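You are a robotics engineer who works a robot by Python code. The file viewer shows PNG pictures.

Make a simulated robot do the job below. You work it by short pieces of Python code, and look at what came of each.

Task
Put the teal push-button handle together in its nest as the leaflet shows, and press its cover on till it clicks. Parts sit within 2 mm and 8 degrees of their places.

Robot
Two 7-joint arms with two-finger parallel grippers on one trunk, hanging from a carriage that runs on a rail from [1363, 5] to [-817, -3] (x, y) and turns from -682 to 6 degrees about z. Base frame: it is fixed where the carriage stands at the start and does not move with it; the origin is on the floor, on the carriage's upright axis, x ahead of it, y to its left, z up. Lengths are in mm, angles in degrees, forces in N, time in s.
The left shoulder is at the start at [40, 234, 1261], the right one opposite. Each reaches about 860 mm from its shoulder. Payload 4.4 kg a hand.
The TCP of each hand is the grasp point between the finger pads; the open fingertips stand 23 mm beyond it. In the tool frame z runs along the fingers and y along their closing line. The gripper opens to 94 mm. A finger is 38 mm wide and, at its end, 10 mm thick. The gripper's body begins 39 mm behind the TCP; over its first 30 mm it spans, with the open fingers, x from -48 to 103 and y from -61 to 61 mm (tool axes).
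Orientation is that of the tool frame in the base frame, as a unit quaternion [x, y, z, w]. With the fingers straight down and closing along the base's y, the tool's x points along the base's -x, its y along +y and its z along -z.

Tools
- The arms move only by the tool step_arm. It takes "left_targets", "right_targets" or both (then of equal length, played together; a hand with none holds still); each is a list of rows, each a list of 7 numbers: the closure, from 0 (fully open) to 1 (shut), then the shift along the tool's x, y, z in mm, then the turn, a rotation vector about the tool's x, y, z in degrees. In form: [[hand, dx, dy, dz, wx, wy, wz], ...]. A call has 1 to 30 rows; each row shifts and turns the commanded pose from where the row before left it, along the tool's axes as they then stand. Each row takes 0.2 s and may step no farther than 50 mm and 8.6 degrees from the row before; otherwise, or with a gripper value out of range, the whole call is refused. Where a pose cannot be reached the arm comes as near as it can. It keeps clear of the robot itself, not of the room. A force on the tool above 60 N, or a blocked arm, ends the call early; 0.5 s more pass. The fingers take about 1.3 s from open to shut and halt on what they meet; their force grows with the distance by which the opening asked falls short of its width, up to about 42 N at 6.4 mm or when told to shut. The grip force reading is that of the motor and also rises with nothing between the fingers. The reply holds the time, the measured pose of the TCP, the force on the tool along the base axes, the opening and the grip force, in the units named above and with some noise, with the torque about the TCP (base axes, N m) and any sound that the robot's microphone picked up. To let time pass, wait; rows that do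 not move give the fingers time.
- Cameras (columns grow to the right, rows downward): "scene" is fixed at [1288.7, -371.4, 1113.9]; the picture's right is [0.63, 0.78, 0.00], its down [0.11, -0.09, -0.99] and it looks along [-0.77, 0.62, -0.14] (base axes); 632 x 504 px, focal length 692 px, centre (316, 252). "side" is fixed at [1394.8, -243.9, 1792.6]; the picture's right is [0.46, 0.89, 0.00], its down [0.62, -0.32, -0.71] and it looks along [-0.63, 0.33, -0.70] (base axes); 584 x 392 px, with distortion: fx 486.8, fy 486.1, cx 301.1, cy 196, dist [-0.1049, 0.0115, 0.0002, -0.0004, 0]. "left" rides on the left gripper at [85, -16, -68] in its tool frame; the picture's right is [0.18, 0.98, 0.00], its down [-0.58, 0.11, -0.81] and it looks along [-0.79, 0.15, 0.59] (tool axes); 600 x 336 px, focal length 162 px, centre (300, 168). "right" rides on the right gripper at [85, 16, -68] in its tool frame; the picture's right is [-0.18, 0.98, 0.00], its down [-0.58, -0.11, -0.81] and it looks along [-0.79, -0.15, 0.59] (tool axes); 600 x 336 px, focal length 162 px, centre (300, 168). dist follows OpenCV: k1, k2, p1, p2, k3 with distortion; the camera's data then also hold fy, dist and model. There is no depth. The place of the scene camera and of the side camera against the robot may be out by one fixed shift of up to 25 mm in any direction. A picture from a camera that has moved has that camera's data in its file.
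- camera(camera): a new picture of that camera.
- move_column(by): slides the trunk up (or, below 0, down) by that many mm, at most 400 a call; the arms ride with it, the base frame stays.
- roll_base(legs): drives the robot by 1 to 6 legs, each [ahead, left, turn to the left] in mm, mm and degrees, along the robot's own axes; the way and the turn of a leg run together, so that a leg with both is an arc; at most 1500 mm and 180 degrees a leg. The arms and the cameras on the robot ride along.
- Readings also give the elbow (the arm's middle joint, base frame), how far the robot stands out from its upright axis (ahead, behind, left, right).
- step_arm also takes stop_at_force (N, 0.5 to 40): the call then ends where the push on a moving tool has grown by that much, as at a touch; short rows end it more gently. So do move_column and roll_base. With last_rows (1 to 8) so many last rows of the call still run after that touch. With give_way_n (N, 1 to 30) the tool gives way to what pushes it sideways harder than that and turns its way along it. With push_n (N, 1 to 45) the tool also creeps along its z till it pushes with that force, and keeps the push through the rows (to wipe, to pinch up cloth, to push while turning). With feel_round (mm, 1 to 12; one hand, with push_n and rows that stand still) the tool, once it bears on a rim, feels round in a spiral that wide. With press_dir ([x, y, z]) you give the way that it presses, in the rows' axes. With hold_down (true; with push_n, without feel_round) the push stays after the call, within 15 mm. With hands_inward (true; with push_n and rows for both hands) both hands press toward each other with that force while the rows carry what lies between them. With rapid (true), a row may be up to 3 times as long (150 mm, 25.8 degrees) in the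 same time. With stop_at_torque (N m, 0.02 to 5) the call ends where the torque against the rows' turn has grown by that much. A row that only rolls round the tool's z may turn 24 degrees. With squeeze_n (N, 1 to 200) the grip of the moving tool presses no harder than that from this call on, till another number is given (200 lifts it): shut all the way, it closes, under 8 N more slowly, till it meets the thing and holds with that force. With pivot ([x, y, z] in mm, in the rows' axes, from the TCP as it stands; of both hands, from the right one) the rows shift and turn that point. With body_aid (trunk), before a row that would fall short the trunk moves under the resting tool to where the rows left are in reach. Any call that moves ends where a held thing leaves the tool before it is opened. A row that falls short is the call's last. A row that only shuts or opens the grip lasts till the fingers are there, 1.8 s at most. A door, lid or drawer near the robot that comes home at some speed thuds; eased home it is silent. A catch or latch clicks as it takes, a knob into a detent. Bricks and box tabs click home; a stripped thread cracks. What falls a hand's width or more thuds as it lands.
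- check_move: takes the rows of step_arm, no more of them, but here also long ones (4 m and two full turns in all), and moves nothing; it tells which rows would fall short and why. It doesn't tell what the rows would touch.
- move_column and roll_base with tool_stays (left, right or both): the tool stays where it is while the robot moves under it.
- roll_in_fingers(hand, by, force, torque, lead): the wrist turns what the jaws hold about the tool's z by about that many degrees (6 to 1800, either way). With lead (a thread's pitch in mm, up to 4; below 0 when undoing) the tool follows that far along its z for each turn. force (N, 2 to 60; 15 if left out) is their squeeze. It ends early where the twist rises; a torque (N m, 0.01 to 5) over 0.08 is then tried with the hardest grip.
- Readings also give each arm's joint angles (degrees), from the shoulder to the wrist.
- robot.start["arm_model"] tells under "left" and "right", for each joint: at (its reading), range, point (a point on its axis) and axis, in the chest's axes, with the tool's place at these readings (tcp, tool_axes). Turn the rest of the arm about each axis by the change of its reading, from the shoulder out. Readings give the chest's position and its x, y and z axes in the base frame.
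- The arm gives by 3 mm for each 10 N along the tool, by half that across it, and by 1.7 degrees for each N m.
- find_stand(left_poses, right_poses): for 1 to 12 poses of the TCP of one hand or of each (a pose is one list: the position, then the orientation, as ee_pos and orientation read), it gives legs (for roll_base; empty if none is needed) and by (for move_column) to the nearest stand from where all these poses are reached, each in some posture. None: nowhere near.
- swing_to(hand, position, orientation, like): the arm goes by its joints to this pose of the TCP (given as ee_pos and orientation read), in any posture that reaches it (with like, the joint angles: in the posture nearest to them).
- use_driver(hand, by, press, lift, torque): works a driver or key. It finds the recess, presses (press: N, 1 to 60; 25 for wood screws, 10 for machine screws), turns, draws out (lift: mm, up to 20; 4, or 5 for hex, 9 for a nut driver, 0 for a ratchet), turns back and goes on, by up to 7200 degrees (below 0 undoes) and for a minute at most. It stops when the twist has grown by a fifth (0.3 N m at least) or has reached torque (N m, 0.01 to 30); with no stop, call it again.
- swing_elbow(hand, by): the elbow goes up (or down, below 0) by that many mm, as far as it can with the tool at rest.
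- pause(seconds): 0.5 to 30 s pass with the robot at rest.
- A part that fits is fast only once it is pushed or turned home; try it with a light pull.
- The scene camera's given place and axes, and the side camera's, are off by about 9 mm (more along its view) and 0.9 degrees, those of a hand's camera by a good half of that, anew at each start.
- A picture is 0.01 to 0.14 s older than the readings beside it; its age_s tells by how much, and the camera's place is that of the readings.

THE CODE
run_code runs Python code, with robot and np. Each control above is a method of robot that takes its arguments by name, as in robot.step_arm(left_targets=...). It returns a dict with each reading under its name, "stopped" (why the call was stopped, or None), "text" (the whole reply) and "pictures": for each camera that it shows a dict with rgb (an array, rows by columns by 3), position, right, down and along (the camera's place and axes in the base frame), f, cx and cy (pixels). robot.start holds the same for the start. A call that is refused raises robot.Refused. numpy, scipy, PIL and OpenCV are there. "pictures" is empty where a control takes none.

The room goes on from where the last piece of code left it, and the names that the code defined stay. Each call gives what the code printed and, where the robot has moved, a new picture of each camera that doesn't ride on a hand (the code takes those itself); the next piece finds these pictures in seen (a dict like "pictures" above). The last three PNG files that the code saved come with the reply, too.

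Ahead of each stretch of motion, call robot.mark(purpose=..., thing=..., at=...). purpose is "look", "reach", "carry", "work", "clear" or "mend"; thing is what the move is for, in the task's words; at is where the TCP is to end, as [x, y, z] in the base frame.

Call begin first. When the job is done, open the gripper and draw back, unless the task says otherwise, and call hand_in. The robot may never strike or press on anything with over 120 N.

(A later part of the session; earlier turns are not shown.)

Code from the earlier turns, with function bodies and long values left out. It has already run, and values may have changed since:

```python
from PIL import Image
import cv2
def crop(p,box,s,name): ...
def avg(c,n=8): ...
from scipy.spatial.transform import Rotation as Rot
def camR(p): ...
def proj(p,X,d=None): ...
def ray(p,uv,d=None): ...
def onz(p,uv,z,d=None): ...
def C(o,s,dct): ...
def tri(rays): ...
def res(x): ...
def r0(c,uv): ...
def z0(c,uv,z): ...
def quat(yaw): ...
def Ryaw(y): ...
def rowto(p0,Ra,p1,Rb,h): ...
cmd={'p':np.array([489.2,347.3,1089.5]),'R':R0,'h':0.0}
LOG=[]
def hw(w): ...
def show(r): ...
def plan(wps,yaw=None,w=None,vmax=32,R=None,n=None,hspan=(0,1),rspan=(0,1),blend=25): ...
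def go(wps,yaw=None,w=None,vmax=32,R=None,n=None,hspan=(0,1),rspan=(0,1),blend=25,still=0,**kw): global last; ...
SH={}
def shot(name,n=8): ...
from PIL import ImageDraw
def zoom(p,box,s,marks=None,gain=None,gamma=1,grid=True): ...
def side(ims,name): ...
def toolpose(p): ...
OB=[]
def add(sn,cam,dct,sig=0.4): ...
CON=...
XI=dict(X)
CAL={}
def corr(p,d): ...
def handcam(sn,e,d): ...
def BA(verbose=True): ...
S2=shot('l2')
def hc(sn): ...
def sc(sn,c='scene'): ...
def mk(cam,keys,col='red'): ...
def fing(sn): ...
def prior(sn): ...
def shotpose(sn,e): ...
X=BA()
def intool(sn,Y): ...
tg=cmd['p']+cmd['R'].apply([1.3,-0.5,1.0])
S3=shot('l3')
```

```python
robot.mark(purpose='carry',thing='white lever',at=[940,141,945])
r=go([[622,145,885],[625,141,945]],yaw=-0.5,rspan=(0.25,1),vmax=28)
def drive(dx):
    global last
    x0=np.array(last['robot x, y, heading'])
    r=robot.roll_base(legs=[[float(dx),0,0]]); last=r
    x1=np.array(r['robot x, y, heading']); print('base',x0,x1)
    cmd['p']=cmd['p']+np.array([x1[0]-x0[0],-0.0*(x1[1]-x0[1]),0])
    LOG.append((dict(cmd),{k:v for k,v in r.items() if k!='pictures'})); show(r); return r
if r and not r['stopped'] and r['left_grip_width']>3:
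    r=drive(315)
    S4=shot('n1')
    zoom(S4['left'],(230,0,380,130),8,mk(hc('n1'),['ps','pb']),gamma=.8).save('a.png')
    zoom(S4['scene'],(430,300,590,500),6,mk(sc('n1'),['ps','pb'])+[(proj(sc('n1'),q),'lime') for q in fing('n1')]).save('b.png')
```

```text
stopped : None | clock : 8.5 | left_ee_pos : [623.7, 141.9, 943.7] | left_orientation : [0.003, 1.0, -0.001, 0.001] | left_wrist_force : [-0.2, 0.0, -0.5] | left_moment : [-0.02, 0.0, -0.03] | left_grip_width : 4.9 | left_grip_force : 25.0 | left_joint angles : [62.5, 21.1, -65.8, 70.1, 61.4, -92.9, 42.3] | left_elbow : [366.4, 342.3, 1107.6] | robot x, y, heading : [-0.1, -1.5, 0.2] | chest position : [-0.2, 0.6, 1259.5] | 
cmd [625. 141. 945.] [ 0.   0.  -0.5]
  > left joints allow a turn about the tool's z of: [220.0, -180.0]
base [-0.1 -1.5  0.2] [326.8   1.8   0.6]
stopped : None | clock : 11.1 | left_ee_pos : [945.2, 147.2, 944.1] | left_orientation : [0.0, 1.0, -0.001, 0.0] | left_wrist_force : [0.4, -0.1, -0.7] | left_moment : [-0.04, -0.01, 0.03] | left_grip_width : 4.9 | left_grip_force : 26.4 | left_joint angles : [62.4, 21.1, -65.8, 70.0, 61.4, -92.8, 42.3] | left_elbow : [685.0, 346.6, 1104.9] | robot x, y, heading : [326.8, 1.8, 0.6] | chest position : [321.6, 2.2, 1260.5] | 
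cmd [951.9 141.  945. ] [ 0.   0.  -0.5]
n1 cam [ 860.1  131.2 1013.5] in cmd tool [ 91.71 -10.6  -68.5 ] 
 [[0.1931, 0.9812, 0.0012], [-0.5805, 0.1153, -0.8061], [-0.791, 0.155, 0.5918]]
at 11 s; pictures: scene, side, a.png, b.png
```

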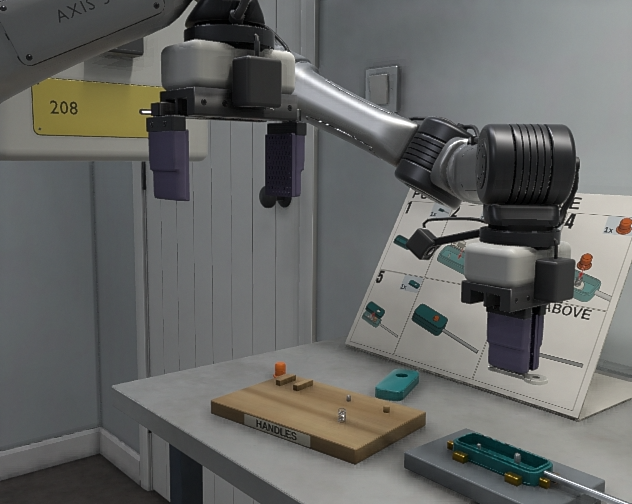

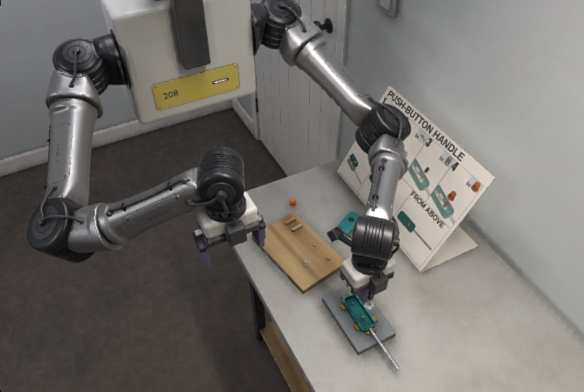

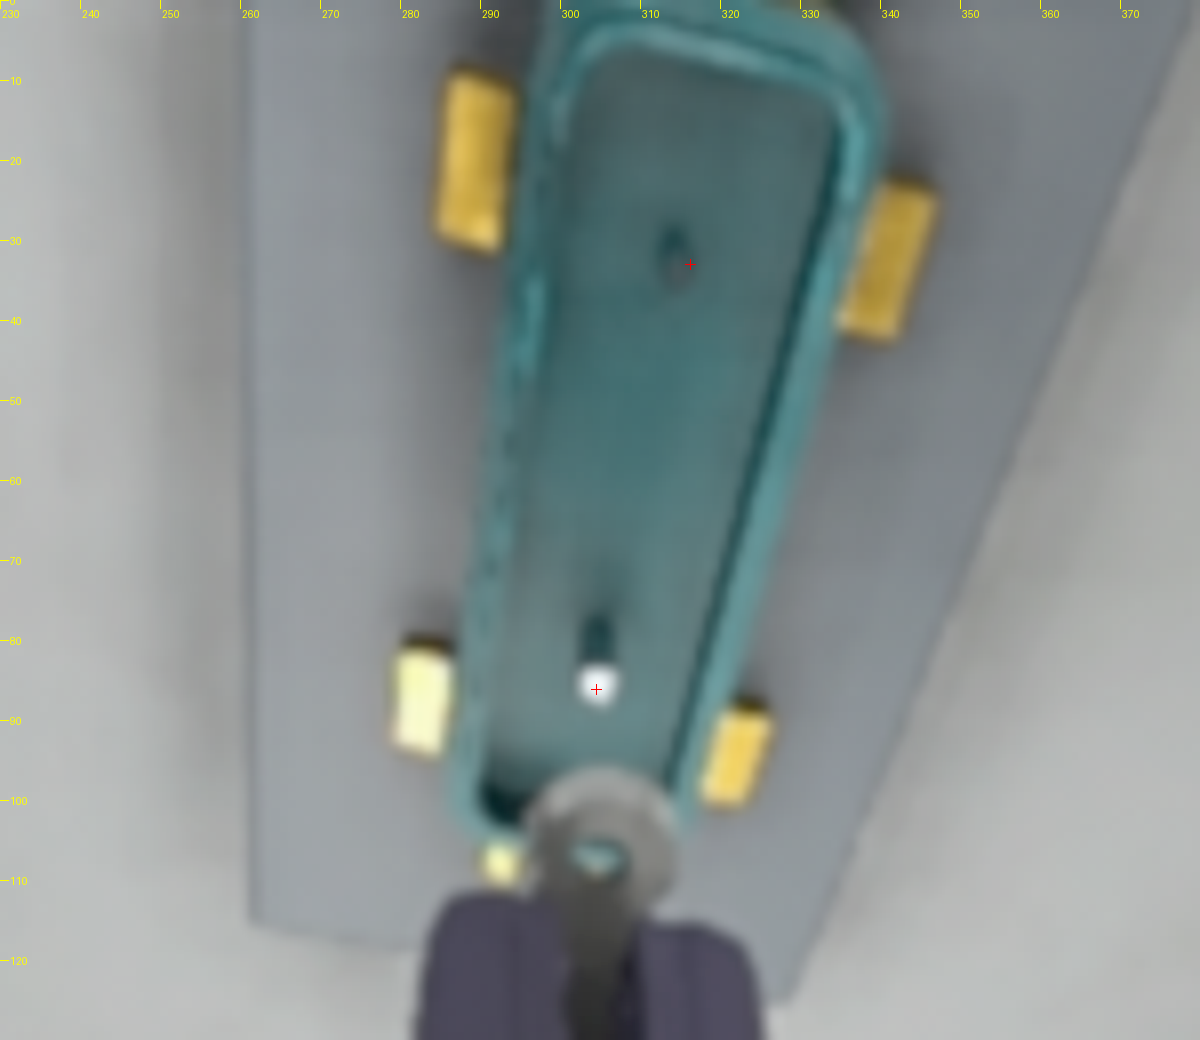

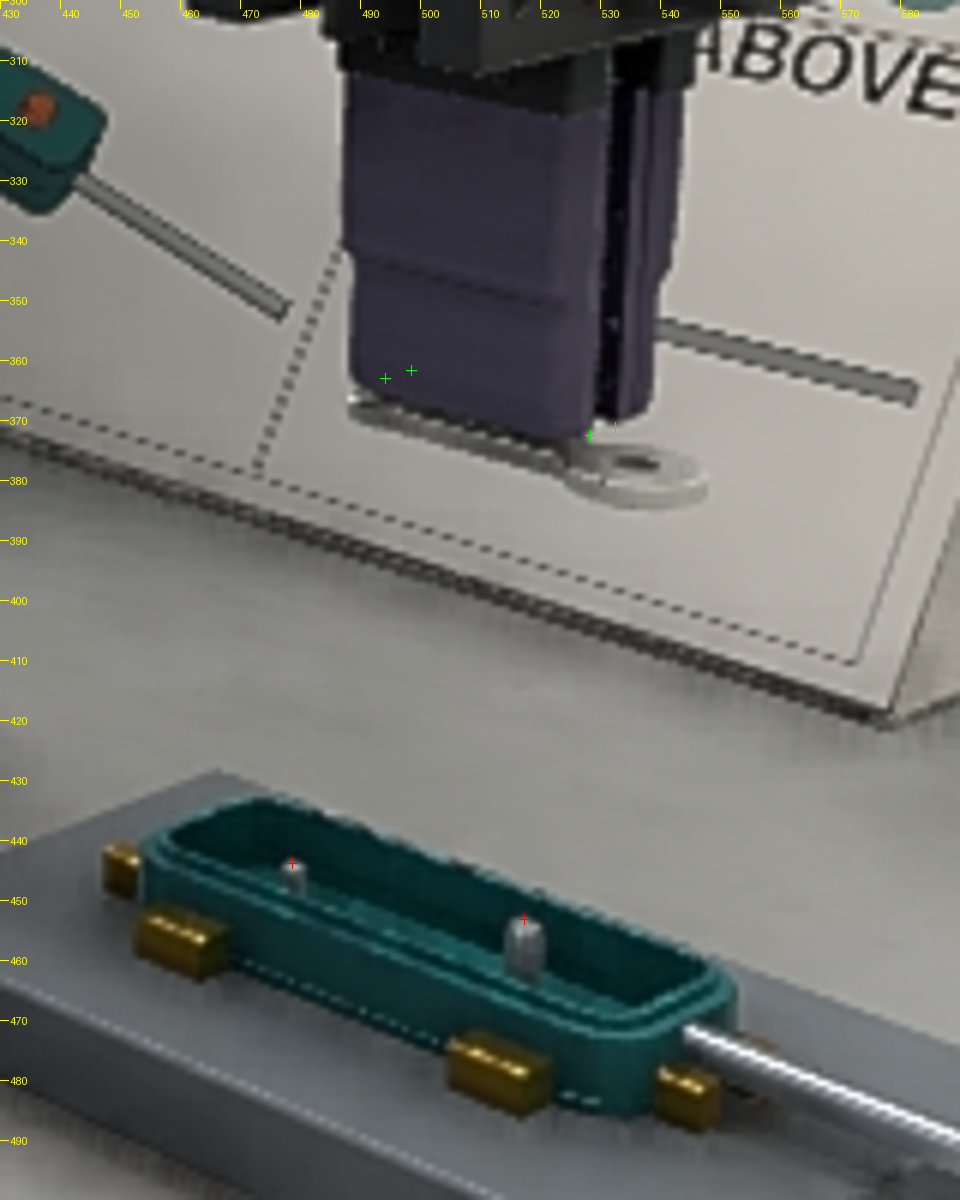

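```python
cmd['p']=np.array([945.7,146.8,944.9]); cmd['R']=Ryaw(-0.2); SH['n1']['cmd']=dict(cmd); SH['n1'].pop('pri',None)
S4['left']=dict(avg('left',24)); S4['scene']=avg('scene',24)
def stretch(p,box,s,marks=None,lo=None,hi=None):
    a=p['rgb'].astype(float); sub=a[box[1]:box[3],box[0]:box[2]]
    lo=np.percentile(sub,0.5) if lo is None else lo; hi=np.percentile(sub,99.8) if hi is None else hi
    return zoom(np.clip((a-lo)/(hi-lo)*255,0,255).astype(np.uint8),box,s,marks)
side([stretch(S4['left'],(302,20,328,46),20),stretch(S4['left'],(290,70,320,122),20)],'a.png')
side([stretch(S4['scene'],(468,435,492,459),20),stretch(S4['scene'],(505,445,530,470),20),stretch(S4['scene'],(520,362,552,390),20)],'b.png')
def ortho(cam,z,x0,x1,y0,y1,s=8,marks=None,step=10):
    xs=np.arange(x0,x1,1/s)+.5/s; ys=np.arange(y1,y0,-1/s)-.5/s
    G=np.stack([*np.meshgrid(xs,ys),np.full((len(ys),len(xs)),z)],-1)
    uv=proj(cam,G.reshape(-1,3)).reshape(len(ys),len(xs),2).astype(np.float32)-.5
    im=Image.fromarray(cv2.remap(cam['rgb'],uv[...,0],uv[...,1],cv2.INTER_CUBIC)); d=ImageDraw.Draw(im)
    for x in range(int(np.ceil(x0/step))*step,int(x1),step): d.line([((x-x0)*s,0),((x-x0)*s,8)],fill='yellow'); d.text(((x-x0)*s+2,8),str(x),fill='yellow')
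    for y in range(int(np.ceil(y0/step))*step,int(y1),step): d.line([(0,(y1-y)*s),(8,(y1-y)*s)],fill='yellow'); d.text((10,(y1-y)*s-5),str(y),fill='yellow')
    for pts,col in (marks or []):
        pts=np.atleast_2d(pts); q=np.c_[(pts[:,0]-x0)*s,(y1-pts[:,1])*s]
        if len(q)==1: x,y=q[0]; d.line([(x-5,y),(x+5,y)],fill=col); d.line([(x,y-5),(x,y+5)],fill=col)
        else: d.line([tuple(t) for t in q],fill=col)
    return im
def stack(ims,name):
    W=max(i.width for i in ims);H=sum(i.height for i in ims);o=Image.new('RGB',(W,H));y=0
    for i in ims:o.paste(i,(0,y));y+=i.height
    o.save(name)
stack([ortho(hc('n1'),837,870,995,120,185,9),ortho(sc('n1'),837,870,995,120,185,9)],'c.png')
```

```text
at 11 s; pictures: a.png, b.png, c.png
```

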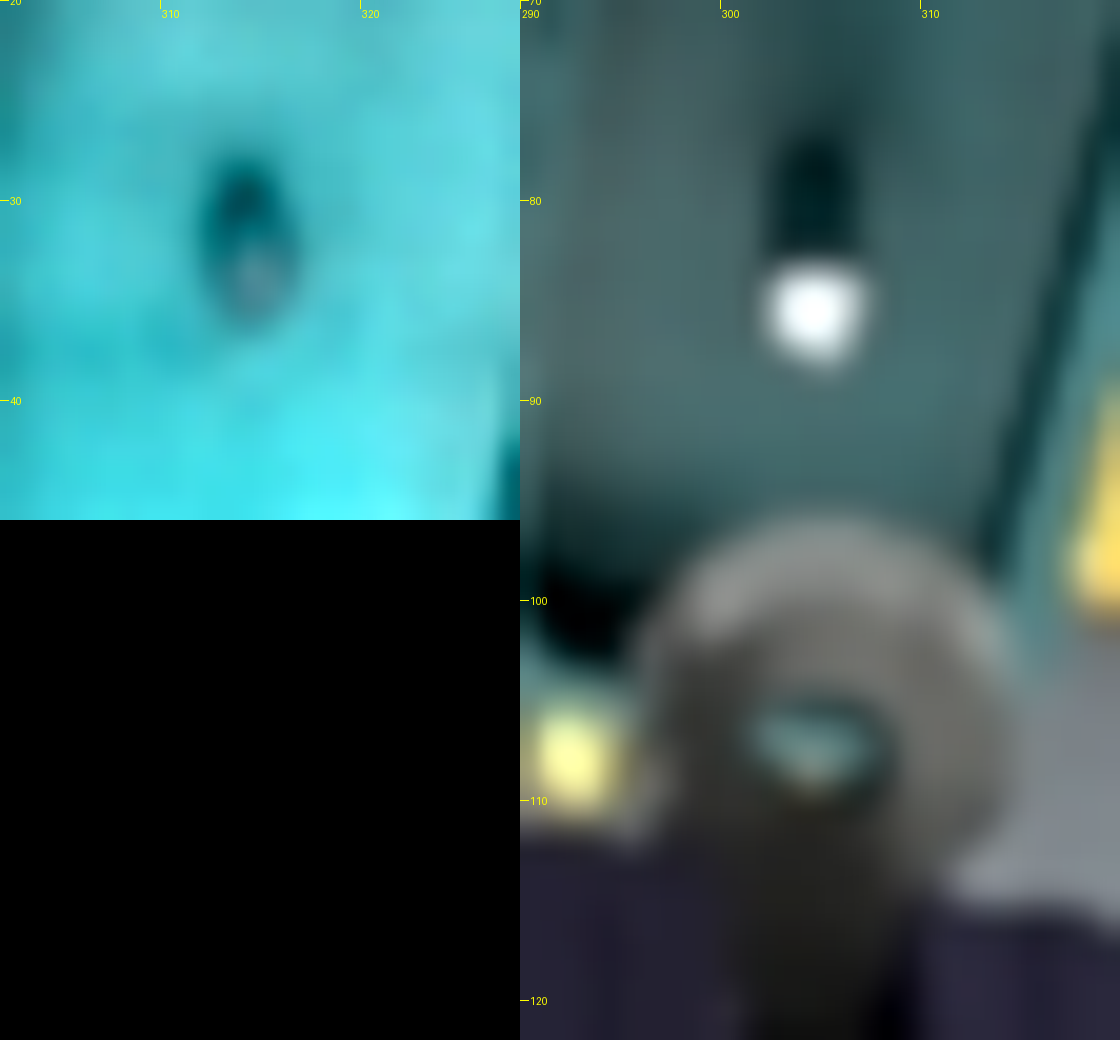

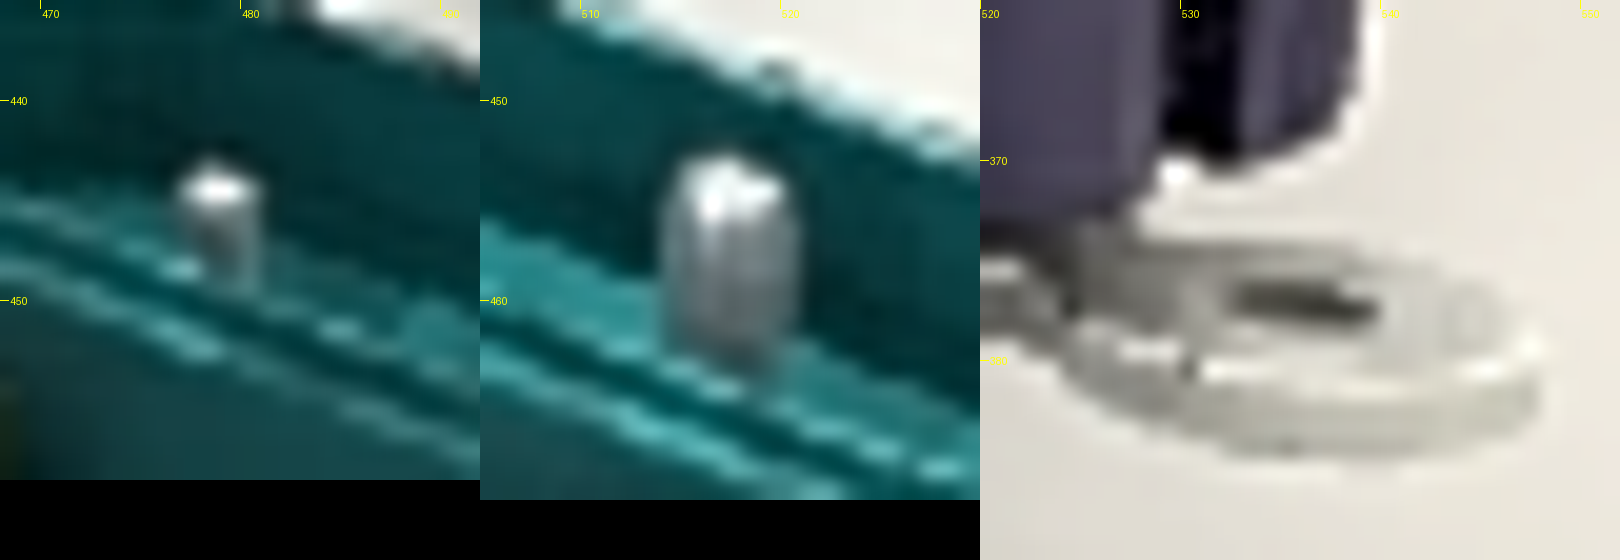

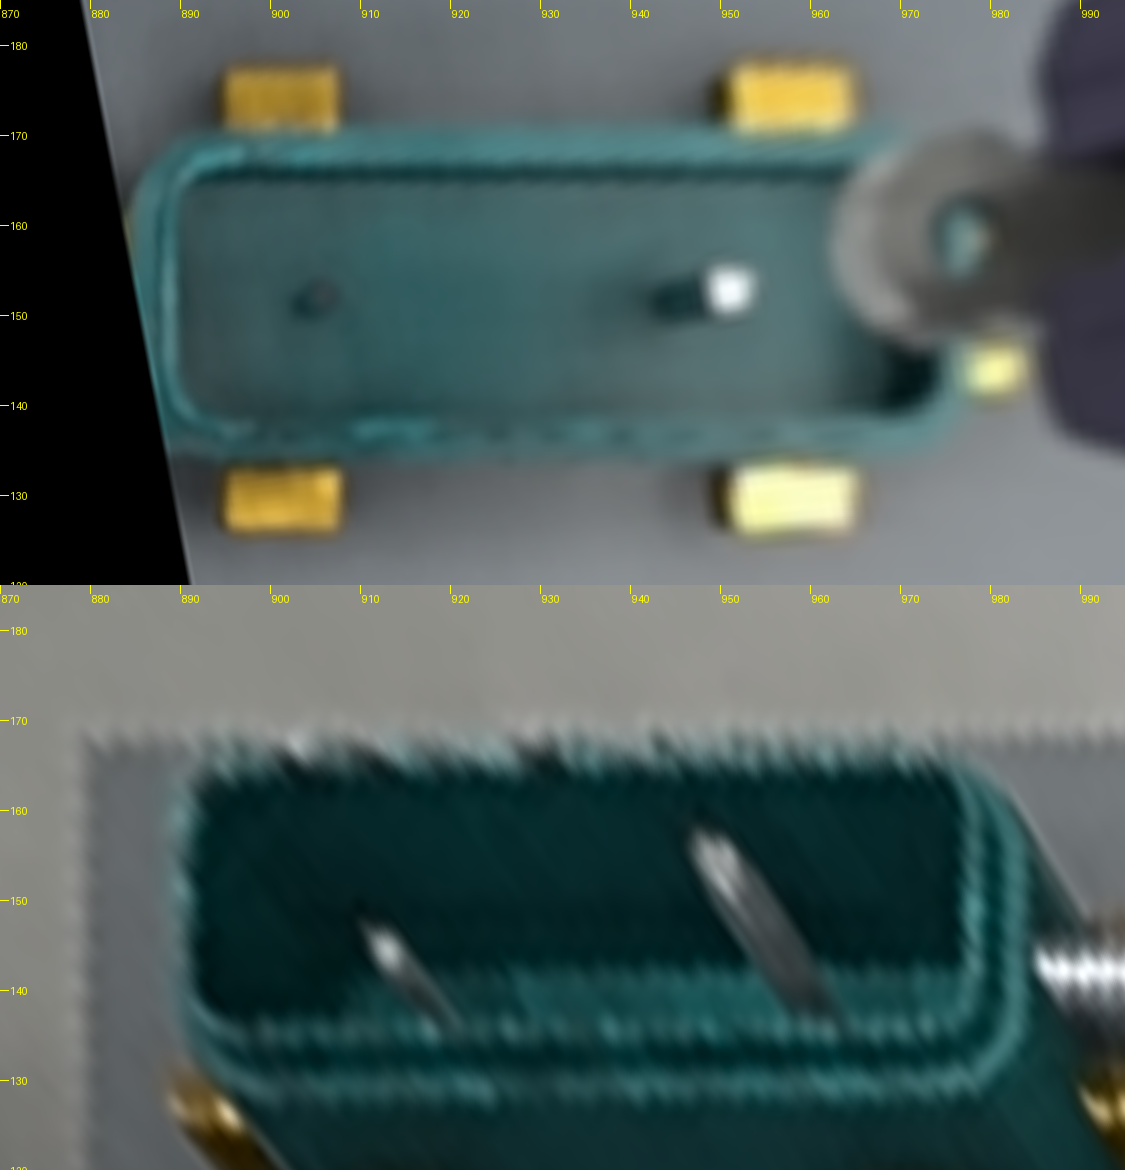

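```python
OB[:]=[o for o in OB if not (o[0]=='s0' and o[1]=='scene' and o[2] in('ps','pb'))]
add('n1','scene',{'ps':(478.8,444.3),'pb':(517.4,454.0),'Hb':(536.0,377.2)},.3)
add('n1','scene',{'F-+':(532.8,370.7),'F--':(528.8,372.2)},.7)
add('n1','left',{'ps':(314.7,34.0),'pb':(304.7,85.6),'Hs':(305.0,107.8)},.3)
add('n1','left',C((230,0),8,{'N4':(250,924),'N3':(789,1003)}),.5)
add('s0','side',C((240,180),6,{'N4':(709,1035)}),.5)
add('l3','scene',C((260,340),14,{'Hb':(688,568)}),.3)
add('l3','left',{'Hs':(305.2,108.0)},.3)
add('l3','left',C((255,85),11,{'blk':(798,243)}),.5);add('l2','left',C((255,85),11,{'blk':(790,232)}),.5);add('l1','left',C((255,55),11,{'blk':(718,228)}),.5)
XI.update(Hs=np.array([20,0,27.]),Hb=np.array([-23.5,0,27.]),N4=np.array([1011,102,820.]),blk=np.array([603,156,828.]))
CON+=[lambda X:(X['N4'][2]-X['N1'][2])/.3,lambda X:X['Hs'][1]/.4,lambda X:(X['Hb'][1]-X['Hs'][1])/.2,lambda X:(X['Hs'][2]-X['Hb'][2])/.4,
 lambda X:(np.linalg.norm(X['Hs']-X['Hb'])-np.linalg.norm(X['ls']-X['lb']))/.15,lambda X:(np.linalg.norm((X['ps']-X['pb'])[:2])-np.linalg.norm(X['ls']-X['lb']))/.3]
X=BA()
for k in ['ps','pb','Hs','Hb','ls','lb','N1','N2','N3','N4','spr','btn','cov','A']: print(k,X[k],CAL['sd'][3][k])
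print(CAL['E']); print('tool',shotpose('n1',CAL['E']['n1']))
def tool_x(sn,uv,x):
    c,v=ray(hc(sn),uv); c=intool(sn,c); v=v@shotpose(sn,CAL['E'][sn])[1]; return c+v*(x-c[0])/v[0]
for uv in [(285.5,113),(283.5,117),(282.5,122),(281.2,129),(321,117),(323.8,121),(325,128),(326.5,137)]: print(uv,tool_x('l3',uv,18))
stack([ortho(hc('n1'),836,875,990,125,180,10),ortho(sc('n1'),836,875,990,125,180,10)],'c.png')
```

```text
res s0 left F-- [-0.56  1.  ]
  res s0 left F-+ [ 0.11 -1.  ]
cost 27.898358502127735 n 197 fg [-0.66  0.84  0.09]
left [ 0.31  2.81  3.42 -0.06 -0.17 -0.12] [0.33 0.65 0.63 0.15 0.14 0.13] scene [ -3.68   5.19 -19.86   0.27   1.    -0.29]
ps [906.84 152.52 832.49] [0.54 0.6  0.93]
pb [950.56 152.58 837.69] [0.58 0.62 0.93]
Hs [19.55 -0.29 27.19] [0.33 0.18 0.83]
Hb [-24.14  -0.25  27.02] [0.35 0.25 0.78]
ls [603.3  141.87 830.55] [0.42 0.38 0.84]
lb [646.2  150.07 830.47] [0.45 0.39 0.83]
N1 [854.99 102.15 819.37] [0.99 0.97 0.99]
N2 [853.33 201.77 819.38] [1.   1.21 1.01]
N3 [1011.22  201.81  819.32] [0.75 0.91 0.99]
N4 [1011.87  103.25  819.38] [0.98 0.86 1.02]
spr [749.67 112.83 831.54] [1.76 1.56 1.32]
btn [536.42 186.13 819.31] [0.66 0.65 0.98]
cov [670.45 294.47 814.35] [0.67 0.73 0.96]
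A [601.33  33.08 817.05] [0.57 0.57 0.85]
{'l1': array([-0.14, -0.48, -0.13, -0.03,  0.03, -0.03]), 'l2': array([-0.26,  0.06, -0.04,  0.  , -0.01,  0.01]), 'l3': array([ 0.61,  0.37,  0.28,  0.01, -0.01, -0.  ]), 'n1': array([-0.06, -0.05,  0.09, -0.01,  0.01, -0.  ]), 's0': array([-0.02,  0.07, -0.21,  0.02, -0.01,  0.07])}
tool (array([945.3 , 146.98, 944.94]), array([[-1.,  0.,  0.],
       [ 0.,  1., -0.],
       [-0., -0., -1.]]))
(285.5, 113) [ 18.   -12.82  20.5 ]
(283.5, 117) [ 18.   -13.81  16.16]
(282.5, 122) [ 18.   -14.1   11.25]
(281.2, 129) [ 18.   -14.42   4.86]
(321, 117) [18.   10.67 22.39]
(323.8, 121) [18.   12.27 18.6 ]
(325, 128) [18.   12.46 11.75]
(326.5, 137) [18.   12.65  3.67]
at 11 s; pictures: c.png
```

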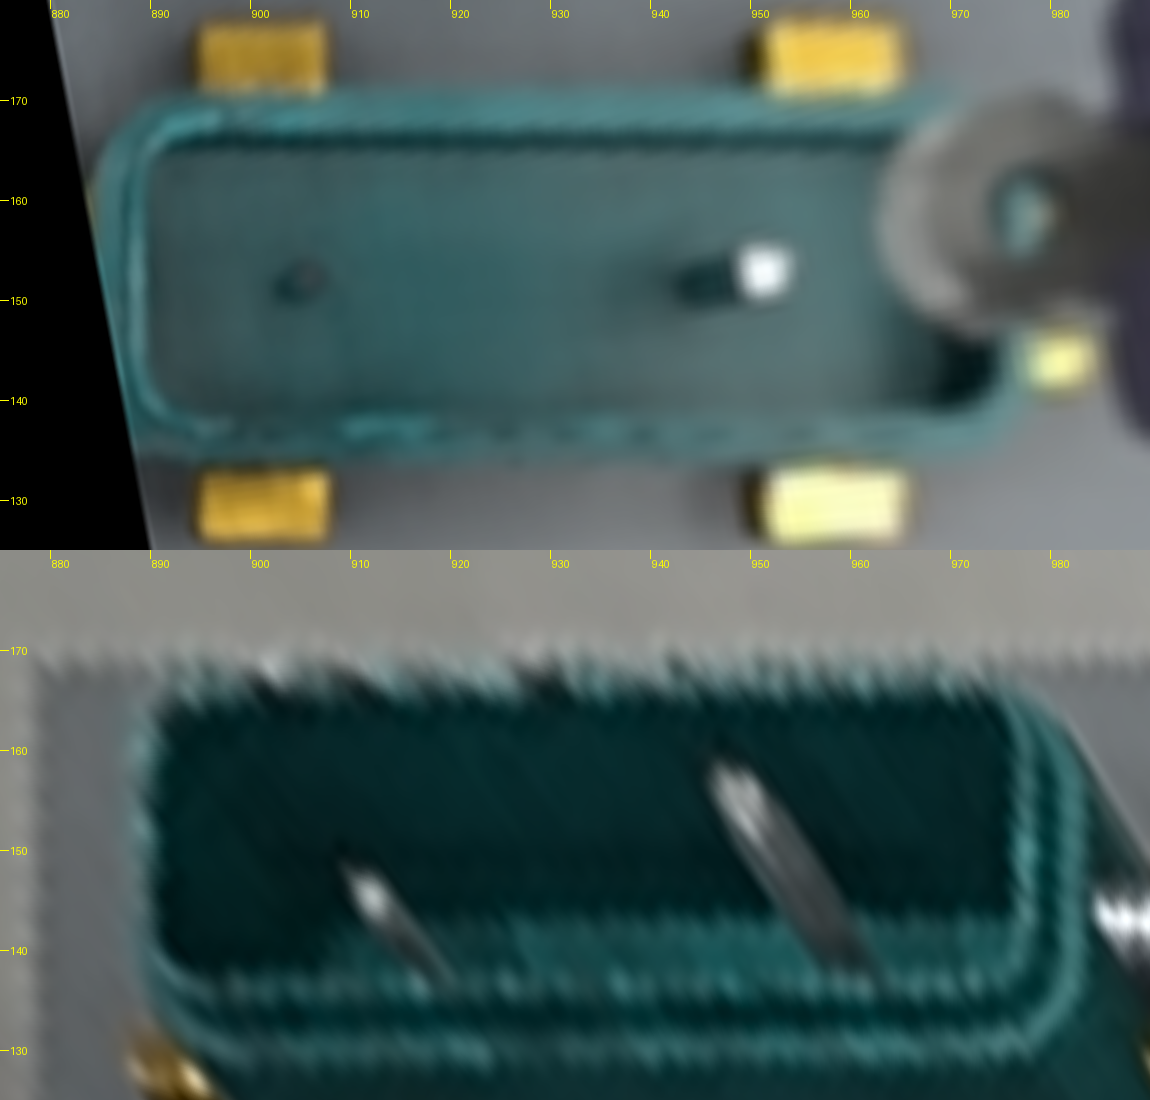

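```python
robot.mark(purpose='carry',thing='white lever',at=[926.4,152.8,871])
off=cmd['p']-shotpose('n1',CAL['E']['n1'])[0]
r=go([np.array([927,152.5,895])+off,np.array([926.4,152.8,871])+off],yaw=0.05,vmax=18,still=2)
S5=shot('n2',16)
def held(sn,q):
    t,Rt=shotpose(sn,CAL['E'].get(sn,np.zeros(6))); return t+Rt@np.array(q)
print(prior('n2'))
zoom(S5['left'],(255,50,355,150),11,mk(hc('n2'),['ps','pb'])+[(proj(hc('n2'),held('n2',X['Hs'])),'lime')],gamma=.8).save('a.png')
zoom(S5['scene'],(460,415,550,480),14,mk(sc('n2'),['ps','pb'])+[(proj(sc('n2'),held('n2',X['Hb'])),'lime')]).save('b.png')
```

```text
stopped : None | clock : 12.8 | left_ee_pos : [928.0, 151.2, 870.3] | left_orientation : [0.0, 1.0, 0.0, 0.001] | left_wrist_force : [-0.8, 0.0, 0.1] | left_moment : [0.0, -0.01, -0.01] | left_grip_width : 4.9 | left_grip_force : 25.9 | left_joint angles : [56.2, 21.2, -67.1, 68.4, 57.7, -86.3, 41.5] | left_elbow : [665.2, 346.5, 1070.0] | robot x, y, heading : [327.1, 1.8, 0.6] | chest position : [322.0, 2.1, 1260.5] | 
cmd [926.8  152.62 870.96] [0.   0.   0.05]
  > left joints allow a turn about the tool's z of: [220.0, -170.0]
n2 cam [843.  136.  938.2] in cmd tool [ 83.82 -16.54 -67.24] 
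 [[0.1822, 0.9833, 0.0015], [-0.5807, 0.1088, -0.8068], [-0.7934, 0.1462, 0.5908]]
(array([927.66, 151.86, 870.54]), array([[-1.,  0.,  0.],
       [ 0.,  1., -0.],
       [-0., -0., -1.]]))
at 13 s; pictures: scene, side, a.png, b.png
```

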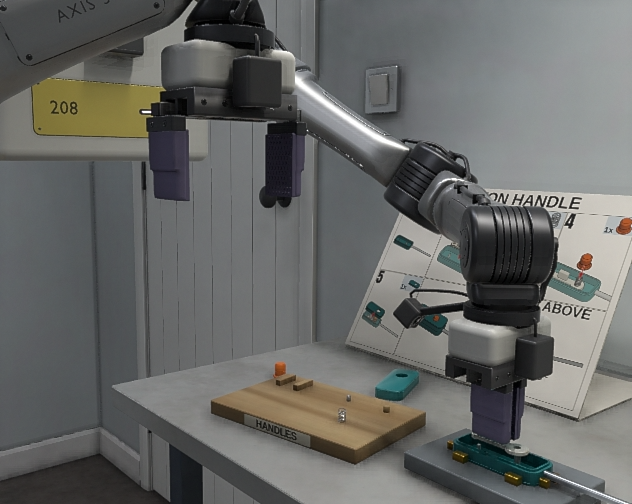

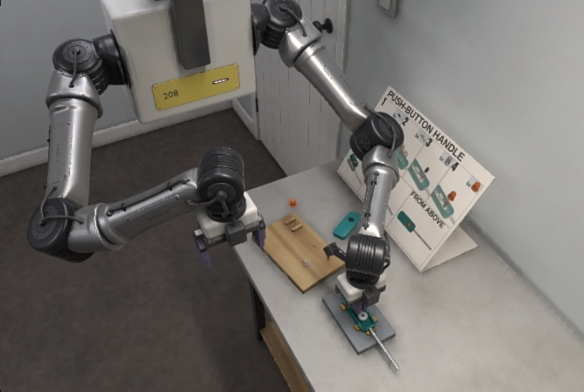

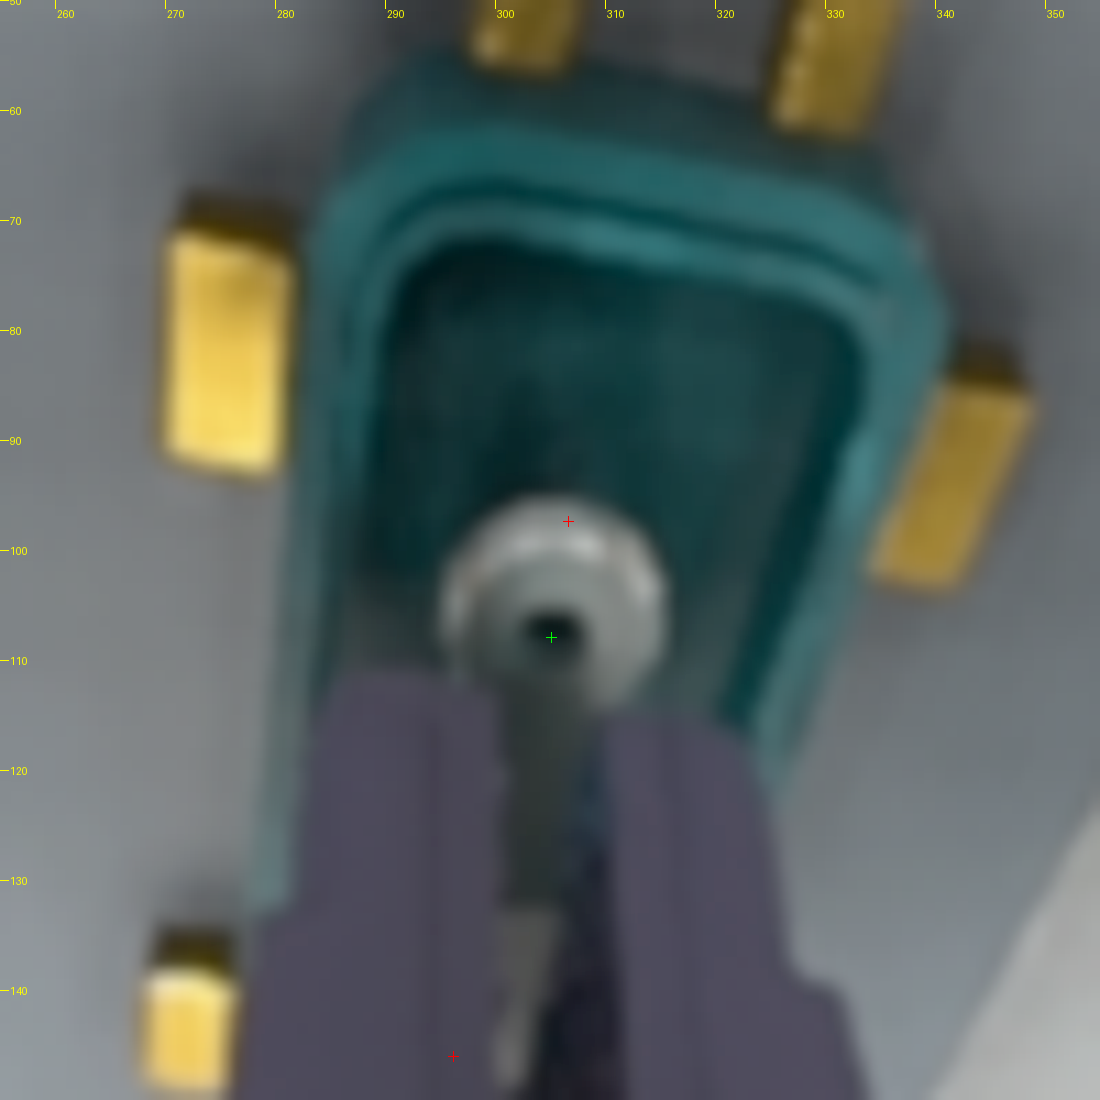

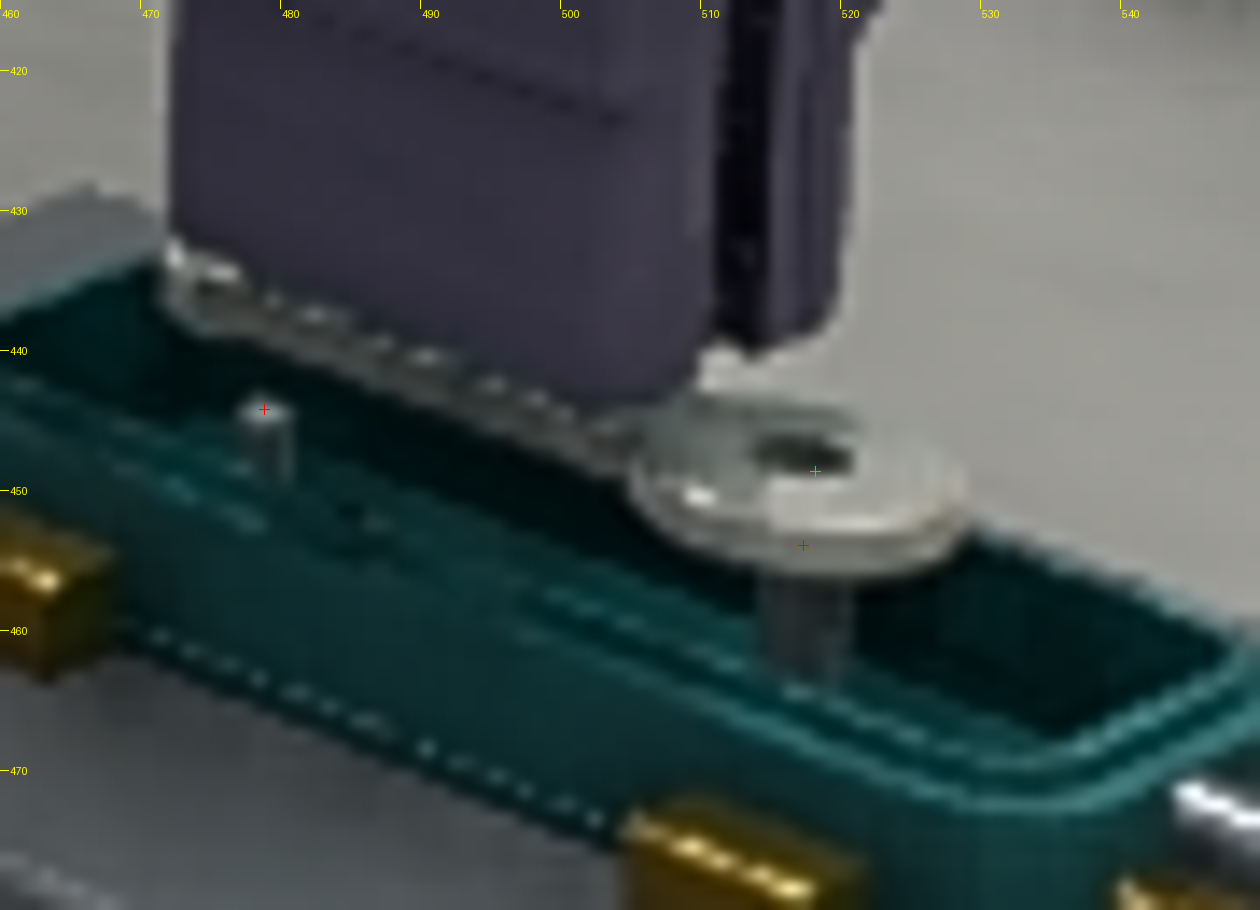

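```python
add('n1','left',C((230,0),8,dict(G1a=(451,72),G1b=(517,88),G1c=(499,254),G1d=(436,235),G2a=(883,178),G2b=(939,191),G2c=(897,343),G2d=(836,329),G3a=(399,649),G3b=(453,655))),.45)
add('n2','left',C((255,50),11,dict(G1a=(170,228),G1b=(297,258),G1c=(277,476),G1d=(164,456),G2a=(940,380),G2b=(1036,396),G2c=(955,592),G2d=(866,578),G3a=(144,968),G3b=(238,978))),.45)
add('n2','scene',{'Hb':(517.3,447.6)},.25); add('n2','left',{'Hs':(305.1,107.7)},.3)
GK=['G1a','G1b','G1c','G1d','G2a','G2b','G2c','G2d','G3a','G3b']
for k in GK: XI[k]=onz(hc('n1'),[o[3] for o in OB if o[0]=='n1' and o[2]==k][0],827)
CON+=[(lambda X,k=k:(X[k][2]-X['G1a'][2])/.2) for k in GK[1:]]
X=BA()
for k in ['ps','pb','Hs','Hb']+GK: print(k,X[k],CAL['sd'][3][k])
print(CAL['E']['n2'],shotpose('n2',CAL['E']['n2'])[0])
print('small',held('n2',X['Hs'])-X['ps'],'big',held('n2',X['Hb'])-X['pb'])
stack([ortho(hc('n1'),835.7,875,940,125,180,10),ortho(hc('n2'),835.7,875,940,125,180,10)],'c.png')
```

```text
res s0 left F-- [-0.52  1.08]
  res s0 left F-+ [ 0.06 -1.01]
cost 32.75957620726585 n 250 fg [-0.62  0.87  0.1 ]
left [ 0.25  2.84  3.26 -0.05 -0.15 -0.08] [0.32 0.65 0.63 0.14 0.14 0.13] scene [ -3.68   5.35 -21.21   0.28   1.    -0.29]
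ps [906.93 153.07 832.  ] [0.46 0.5  0.9 ]
pb [950.73 153.12 837.19] [0.49 0.52 0.89]
Hs [19.66 -0.31 27.18] [0.32 0.16 0.83]
Hb [-24.13  -0.24  26.97] [0.33 0.25 0.78]
G1a [896.23 126.18 827.66] [0.62 0.48 1.49]
G1b [896.33 133.43 827.67] [0.62 0.48 1.51]
G1c [910.06 133.47 827.65] [0.71 0.49 1.5 ]
G1d [909.87 126.23 827.67] [0.71 0.49 1.5 ]
G2a [896.08 173.52 827.66] [0.63 0.63 1.51]
G2b [895.95 179.87 827.66] [0.63 0.67 1.51]
G2c [909.69 180.35 827.65] [0.72 0.69 1.5 ]
G2d [909.74 173.5  827.67] [0.72 0.65 1.5 ]
G3a [955.62 126.06 827.65] [1.07 0.54 1.5 ]
G3b [955.14 133.83 827.66] [1.07 0.55 1.5 ]
[-0.28 -0.45  0.53 -0.02 -0.01 -0.  ] [927.39 151.41 871.07]
small [ 0.84 -1.97 11.86] big [ 0.83 -1.97  6.95]
at 13 s; pictures: c.png
```

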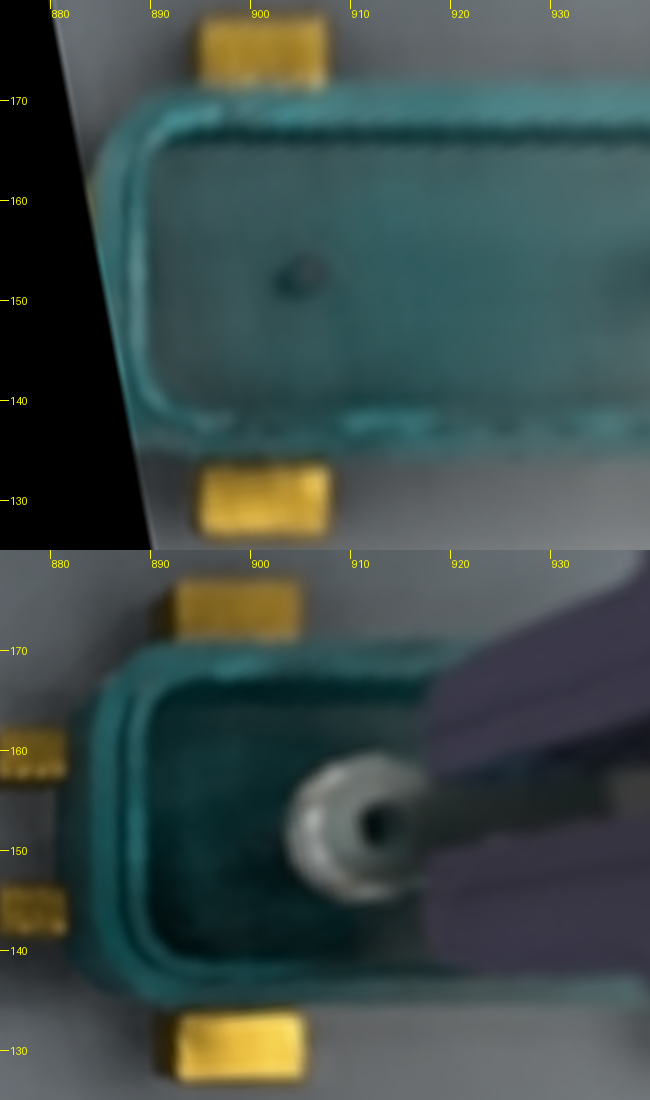

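```python
robot.mark(purpose='carry',thing='white lever',at=[926.6,153.4,868.5])
r=go([cmd['p']+[-0.85,1.95,-2.3]],n=2,still=2)
S6=shot('n3',16)
print(prior('n3')[0])
zoom(S6['left'],(255,50,355,150),11,mk(hc('n3'),['ps']+GK)+[(proj(hc('n3'),held('n3',X['Hs'])),'lime')],gamma=.8).save('a.png')
zoom(S6['scene'],(460,415,550,480),14,mk(sc('n3'),['ps','pb'])+[(proj(sc('n3'),held('n3',X['Hb'])),'lime')]).save('b.png')
def track(sa,sb,cam,uv,h=5,sr=8):
    # subpixel shift of a patch from one shot to another
    A=SH[sa][cam]['rgb'].astype(np.float32);B=SH[sb][cam]['rgb'].astype(np.float32);k=8
    def up(I,hh):
        g=np.arange(-hh*k,hh*k+1)/k
        mx,my=np.meshgrid(uv[0]-.5+g,uv[1]-.5+g); return cv2.remap(I,mx.astype(np.float32),my.astype(np.float32),cv2.INTER_CUBIC)
    m=cv2.matchTemplate(up(B,h+sr),up(A,h),cv2.TM_CCOEFF_NORMED);_,v,_,l=cv2.minMaxLoc(m)
    return np.array(uv)+np.array(l)/k-sr,v
def carryobs(sa,sb,cam,keys,sig=.35,h=5,sr=8):
    for o in list(OB):
        if o[0]==sa and o[1]==cam and o[2] in keys:
            uv,v=track(sa,sb,cam,o[3],h,sr); print(o[2],uv,round(v,3),end='; ')
            if v>.85: add(sb,cam,{o[2]:uv},sig)
carryobs('n2','n3','left',GK+['Hs']);carryobs('n2','n3','scene',['Hb'],.25)
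X=BA(); print('small',held('n3',X['Hs'])-X['ps'],'big',held('n3',X['Hb'])-X['pb'])
```

```text
stopped : None | clock : 13.7 | left_ee_pos : [926.2, 154.7, 868.3] | left_orientation : [0.0, 1.0, -0.001, 0.001] | left_wrist_force : [1.2, 0.6, 0.1] | left_moment : [-0.03, -0.04, 0.02] | left_grip_width : 4.9 | left_grip_force : 26.4 | left_joint angles : [55.9, 21.5, -67.1, 68.5, 57.7, -86.1, 41.3] | left_elbow : [665.9, 348.2, 1069.6] | robot x, y, heading : [327.1, 1.8, 0.6] | chest position : [322.0, 2.1, 1260.5] | 
cmd [925.95 154.57 868.66] [0.   0.   0.05]
  > left joints allow a turn about the tool's z of: [220.0, -170.0]
n3 cam [841.3 139.  938. ] in cmd tool [ 84.67 -15.49 -69.34] 
 [[0.184, 0.9829, 0.0008], [-0.5817, 0.1095, -0.806], [-0.7923, 0.1478, 0.5919]]
[926.17 154.74 869.01]
G1a [266.33  73.35] 0.953; G1b [277.38  75.83] 0.977; G1c [275.68  95.4 ] 0.974; G1d [265.28  93.7 ] 0.996; G2a [336.58  86.67] 0.989; G2b [345.56  88.25] 0.996; G2c [338.07 105.94] 0.988; G2d [330.1 104.8] 0.966; G3a [264.72 139.88] 0.996; G3b [273.39 141.03] 0.934; Hs [305.1 107.7] 0.999; Hb [518.05 448.98] 0.924;   res s0 left F-- [-0.52  1.09]
  res s0 left F-+ [ 0.05 -1.02]
cost 35.5571142223442 n 274 fg [-0.62  0.88  0.1 ]
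left [ 0.21  2.83  3.23 -0.06 -0.14 -0.07] [0.32 0.65 0.62 0.14 0.14 0.13] scene [ -3.45   5.24 -21.13   0.28   0.99  -0.3 ]
small [-0.16  0.76  9.6 ] big [-0.16  0.79  4.68]
at 14 s; pictures: scene, side, a.png, b.png
```

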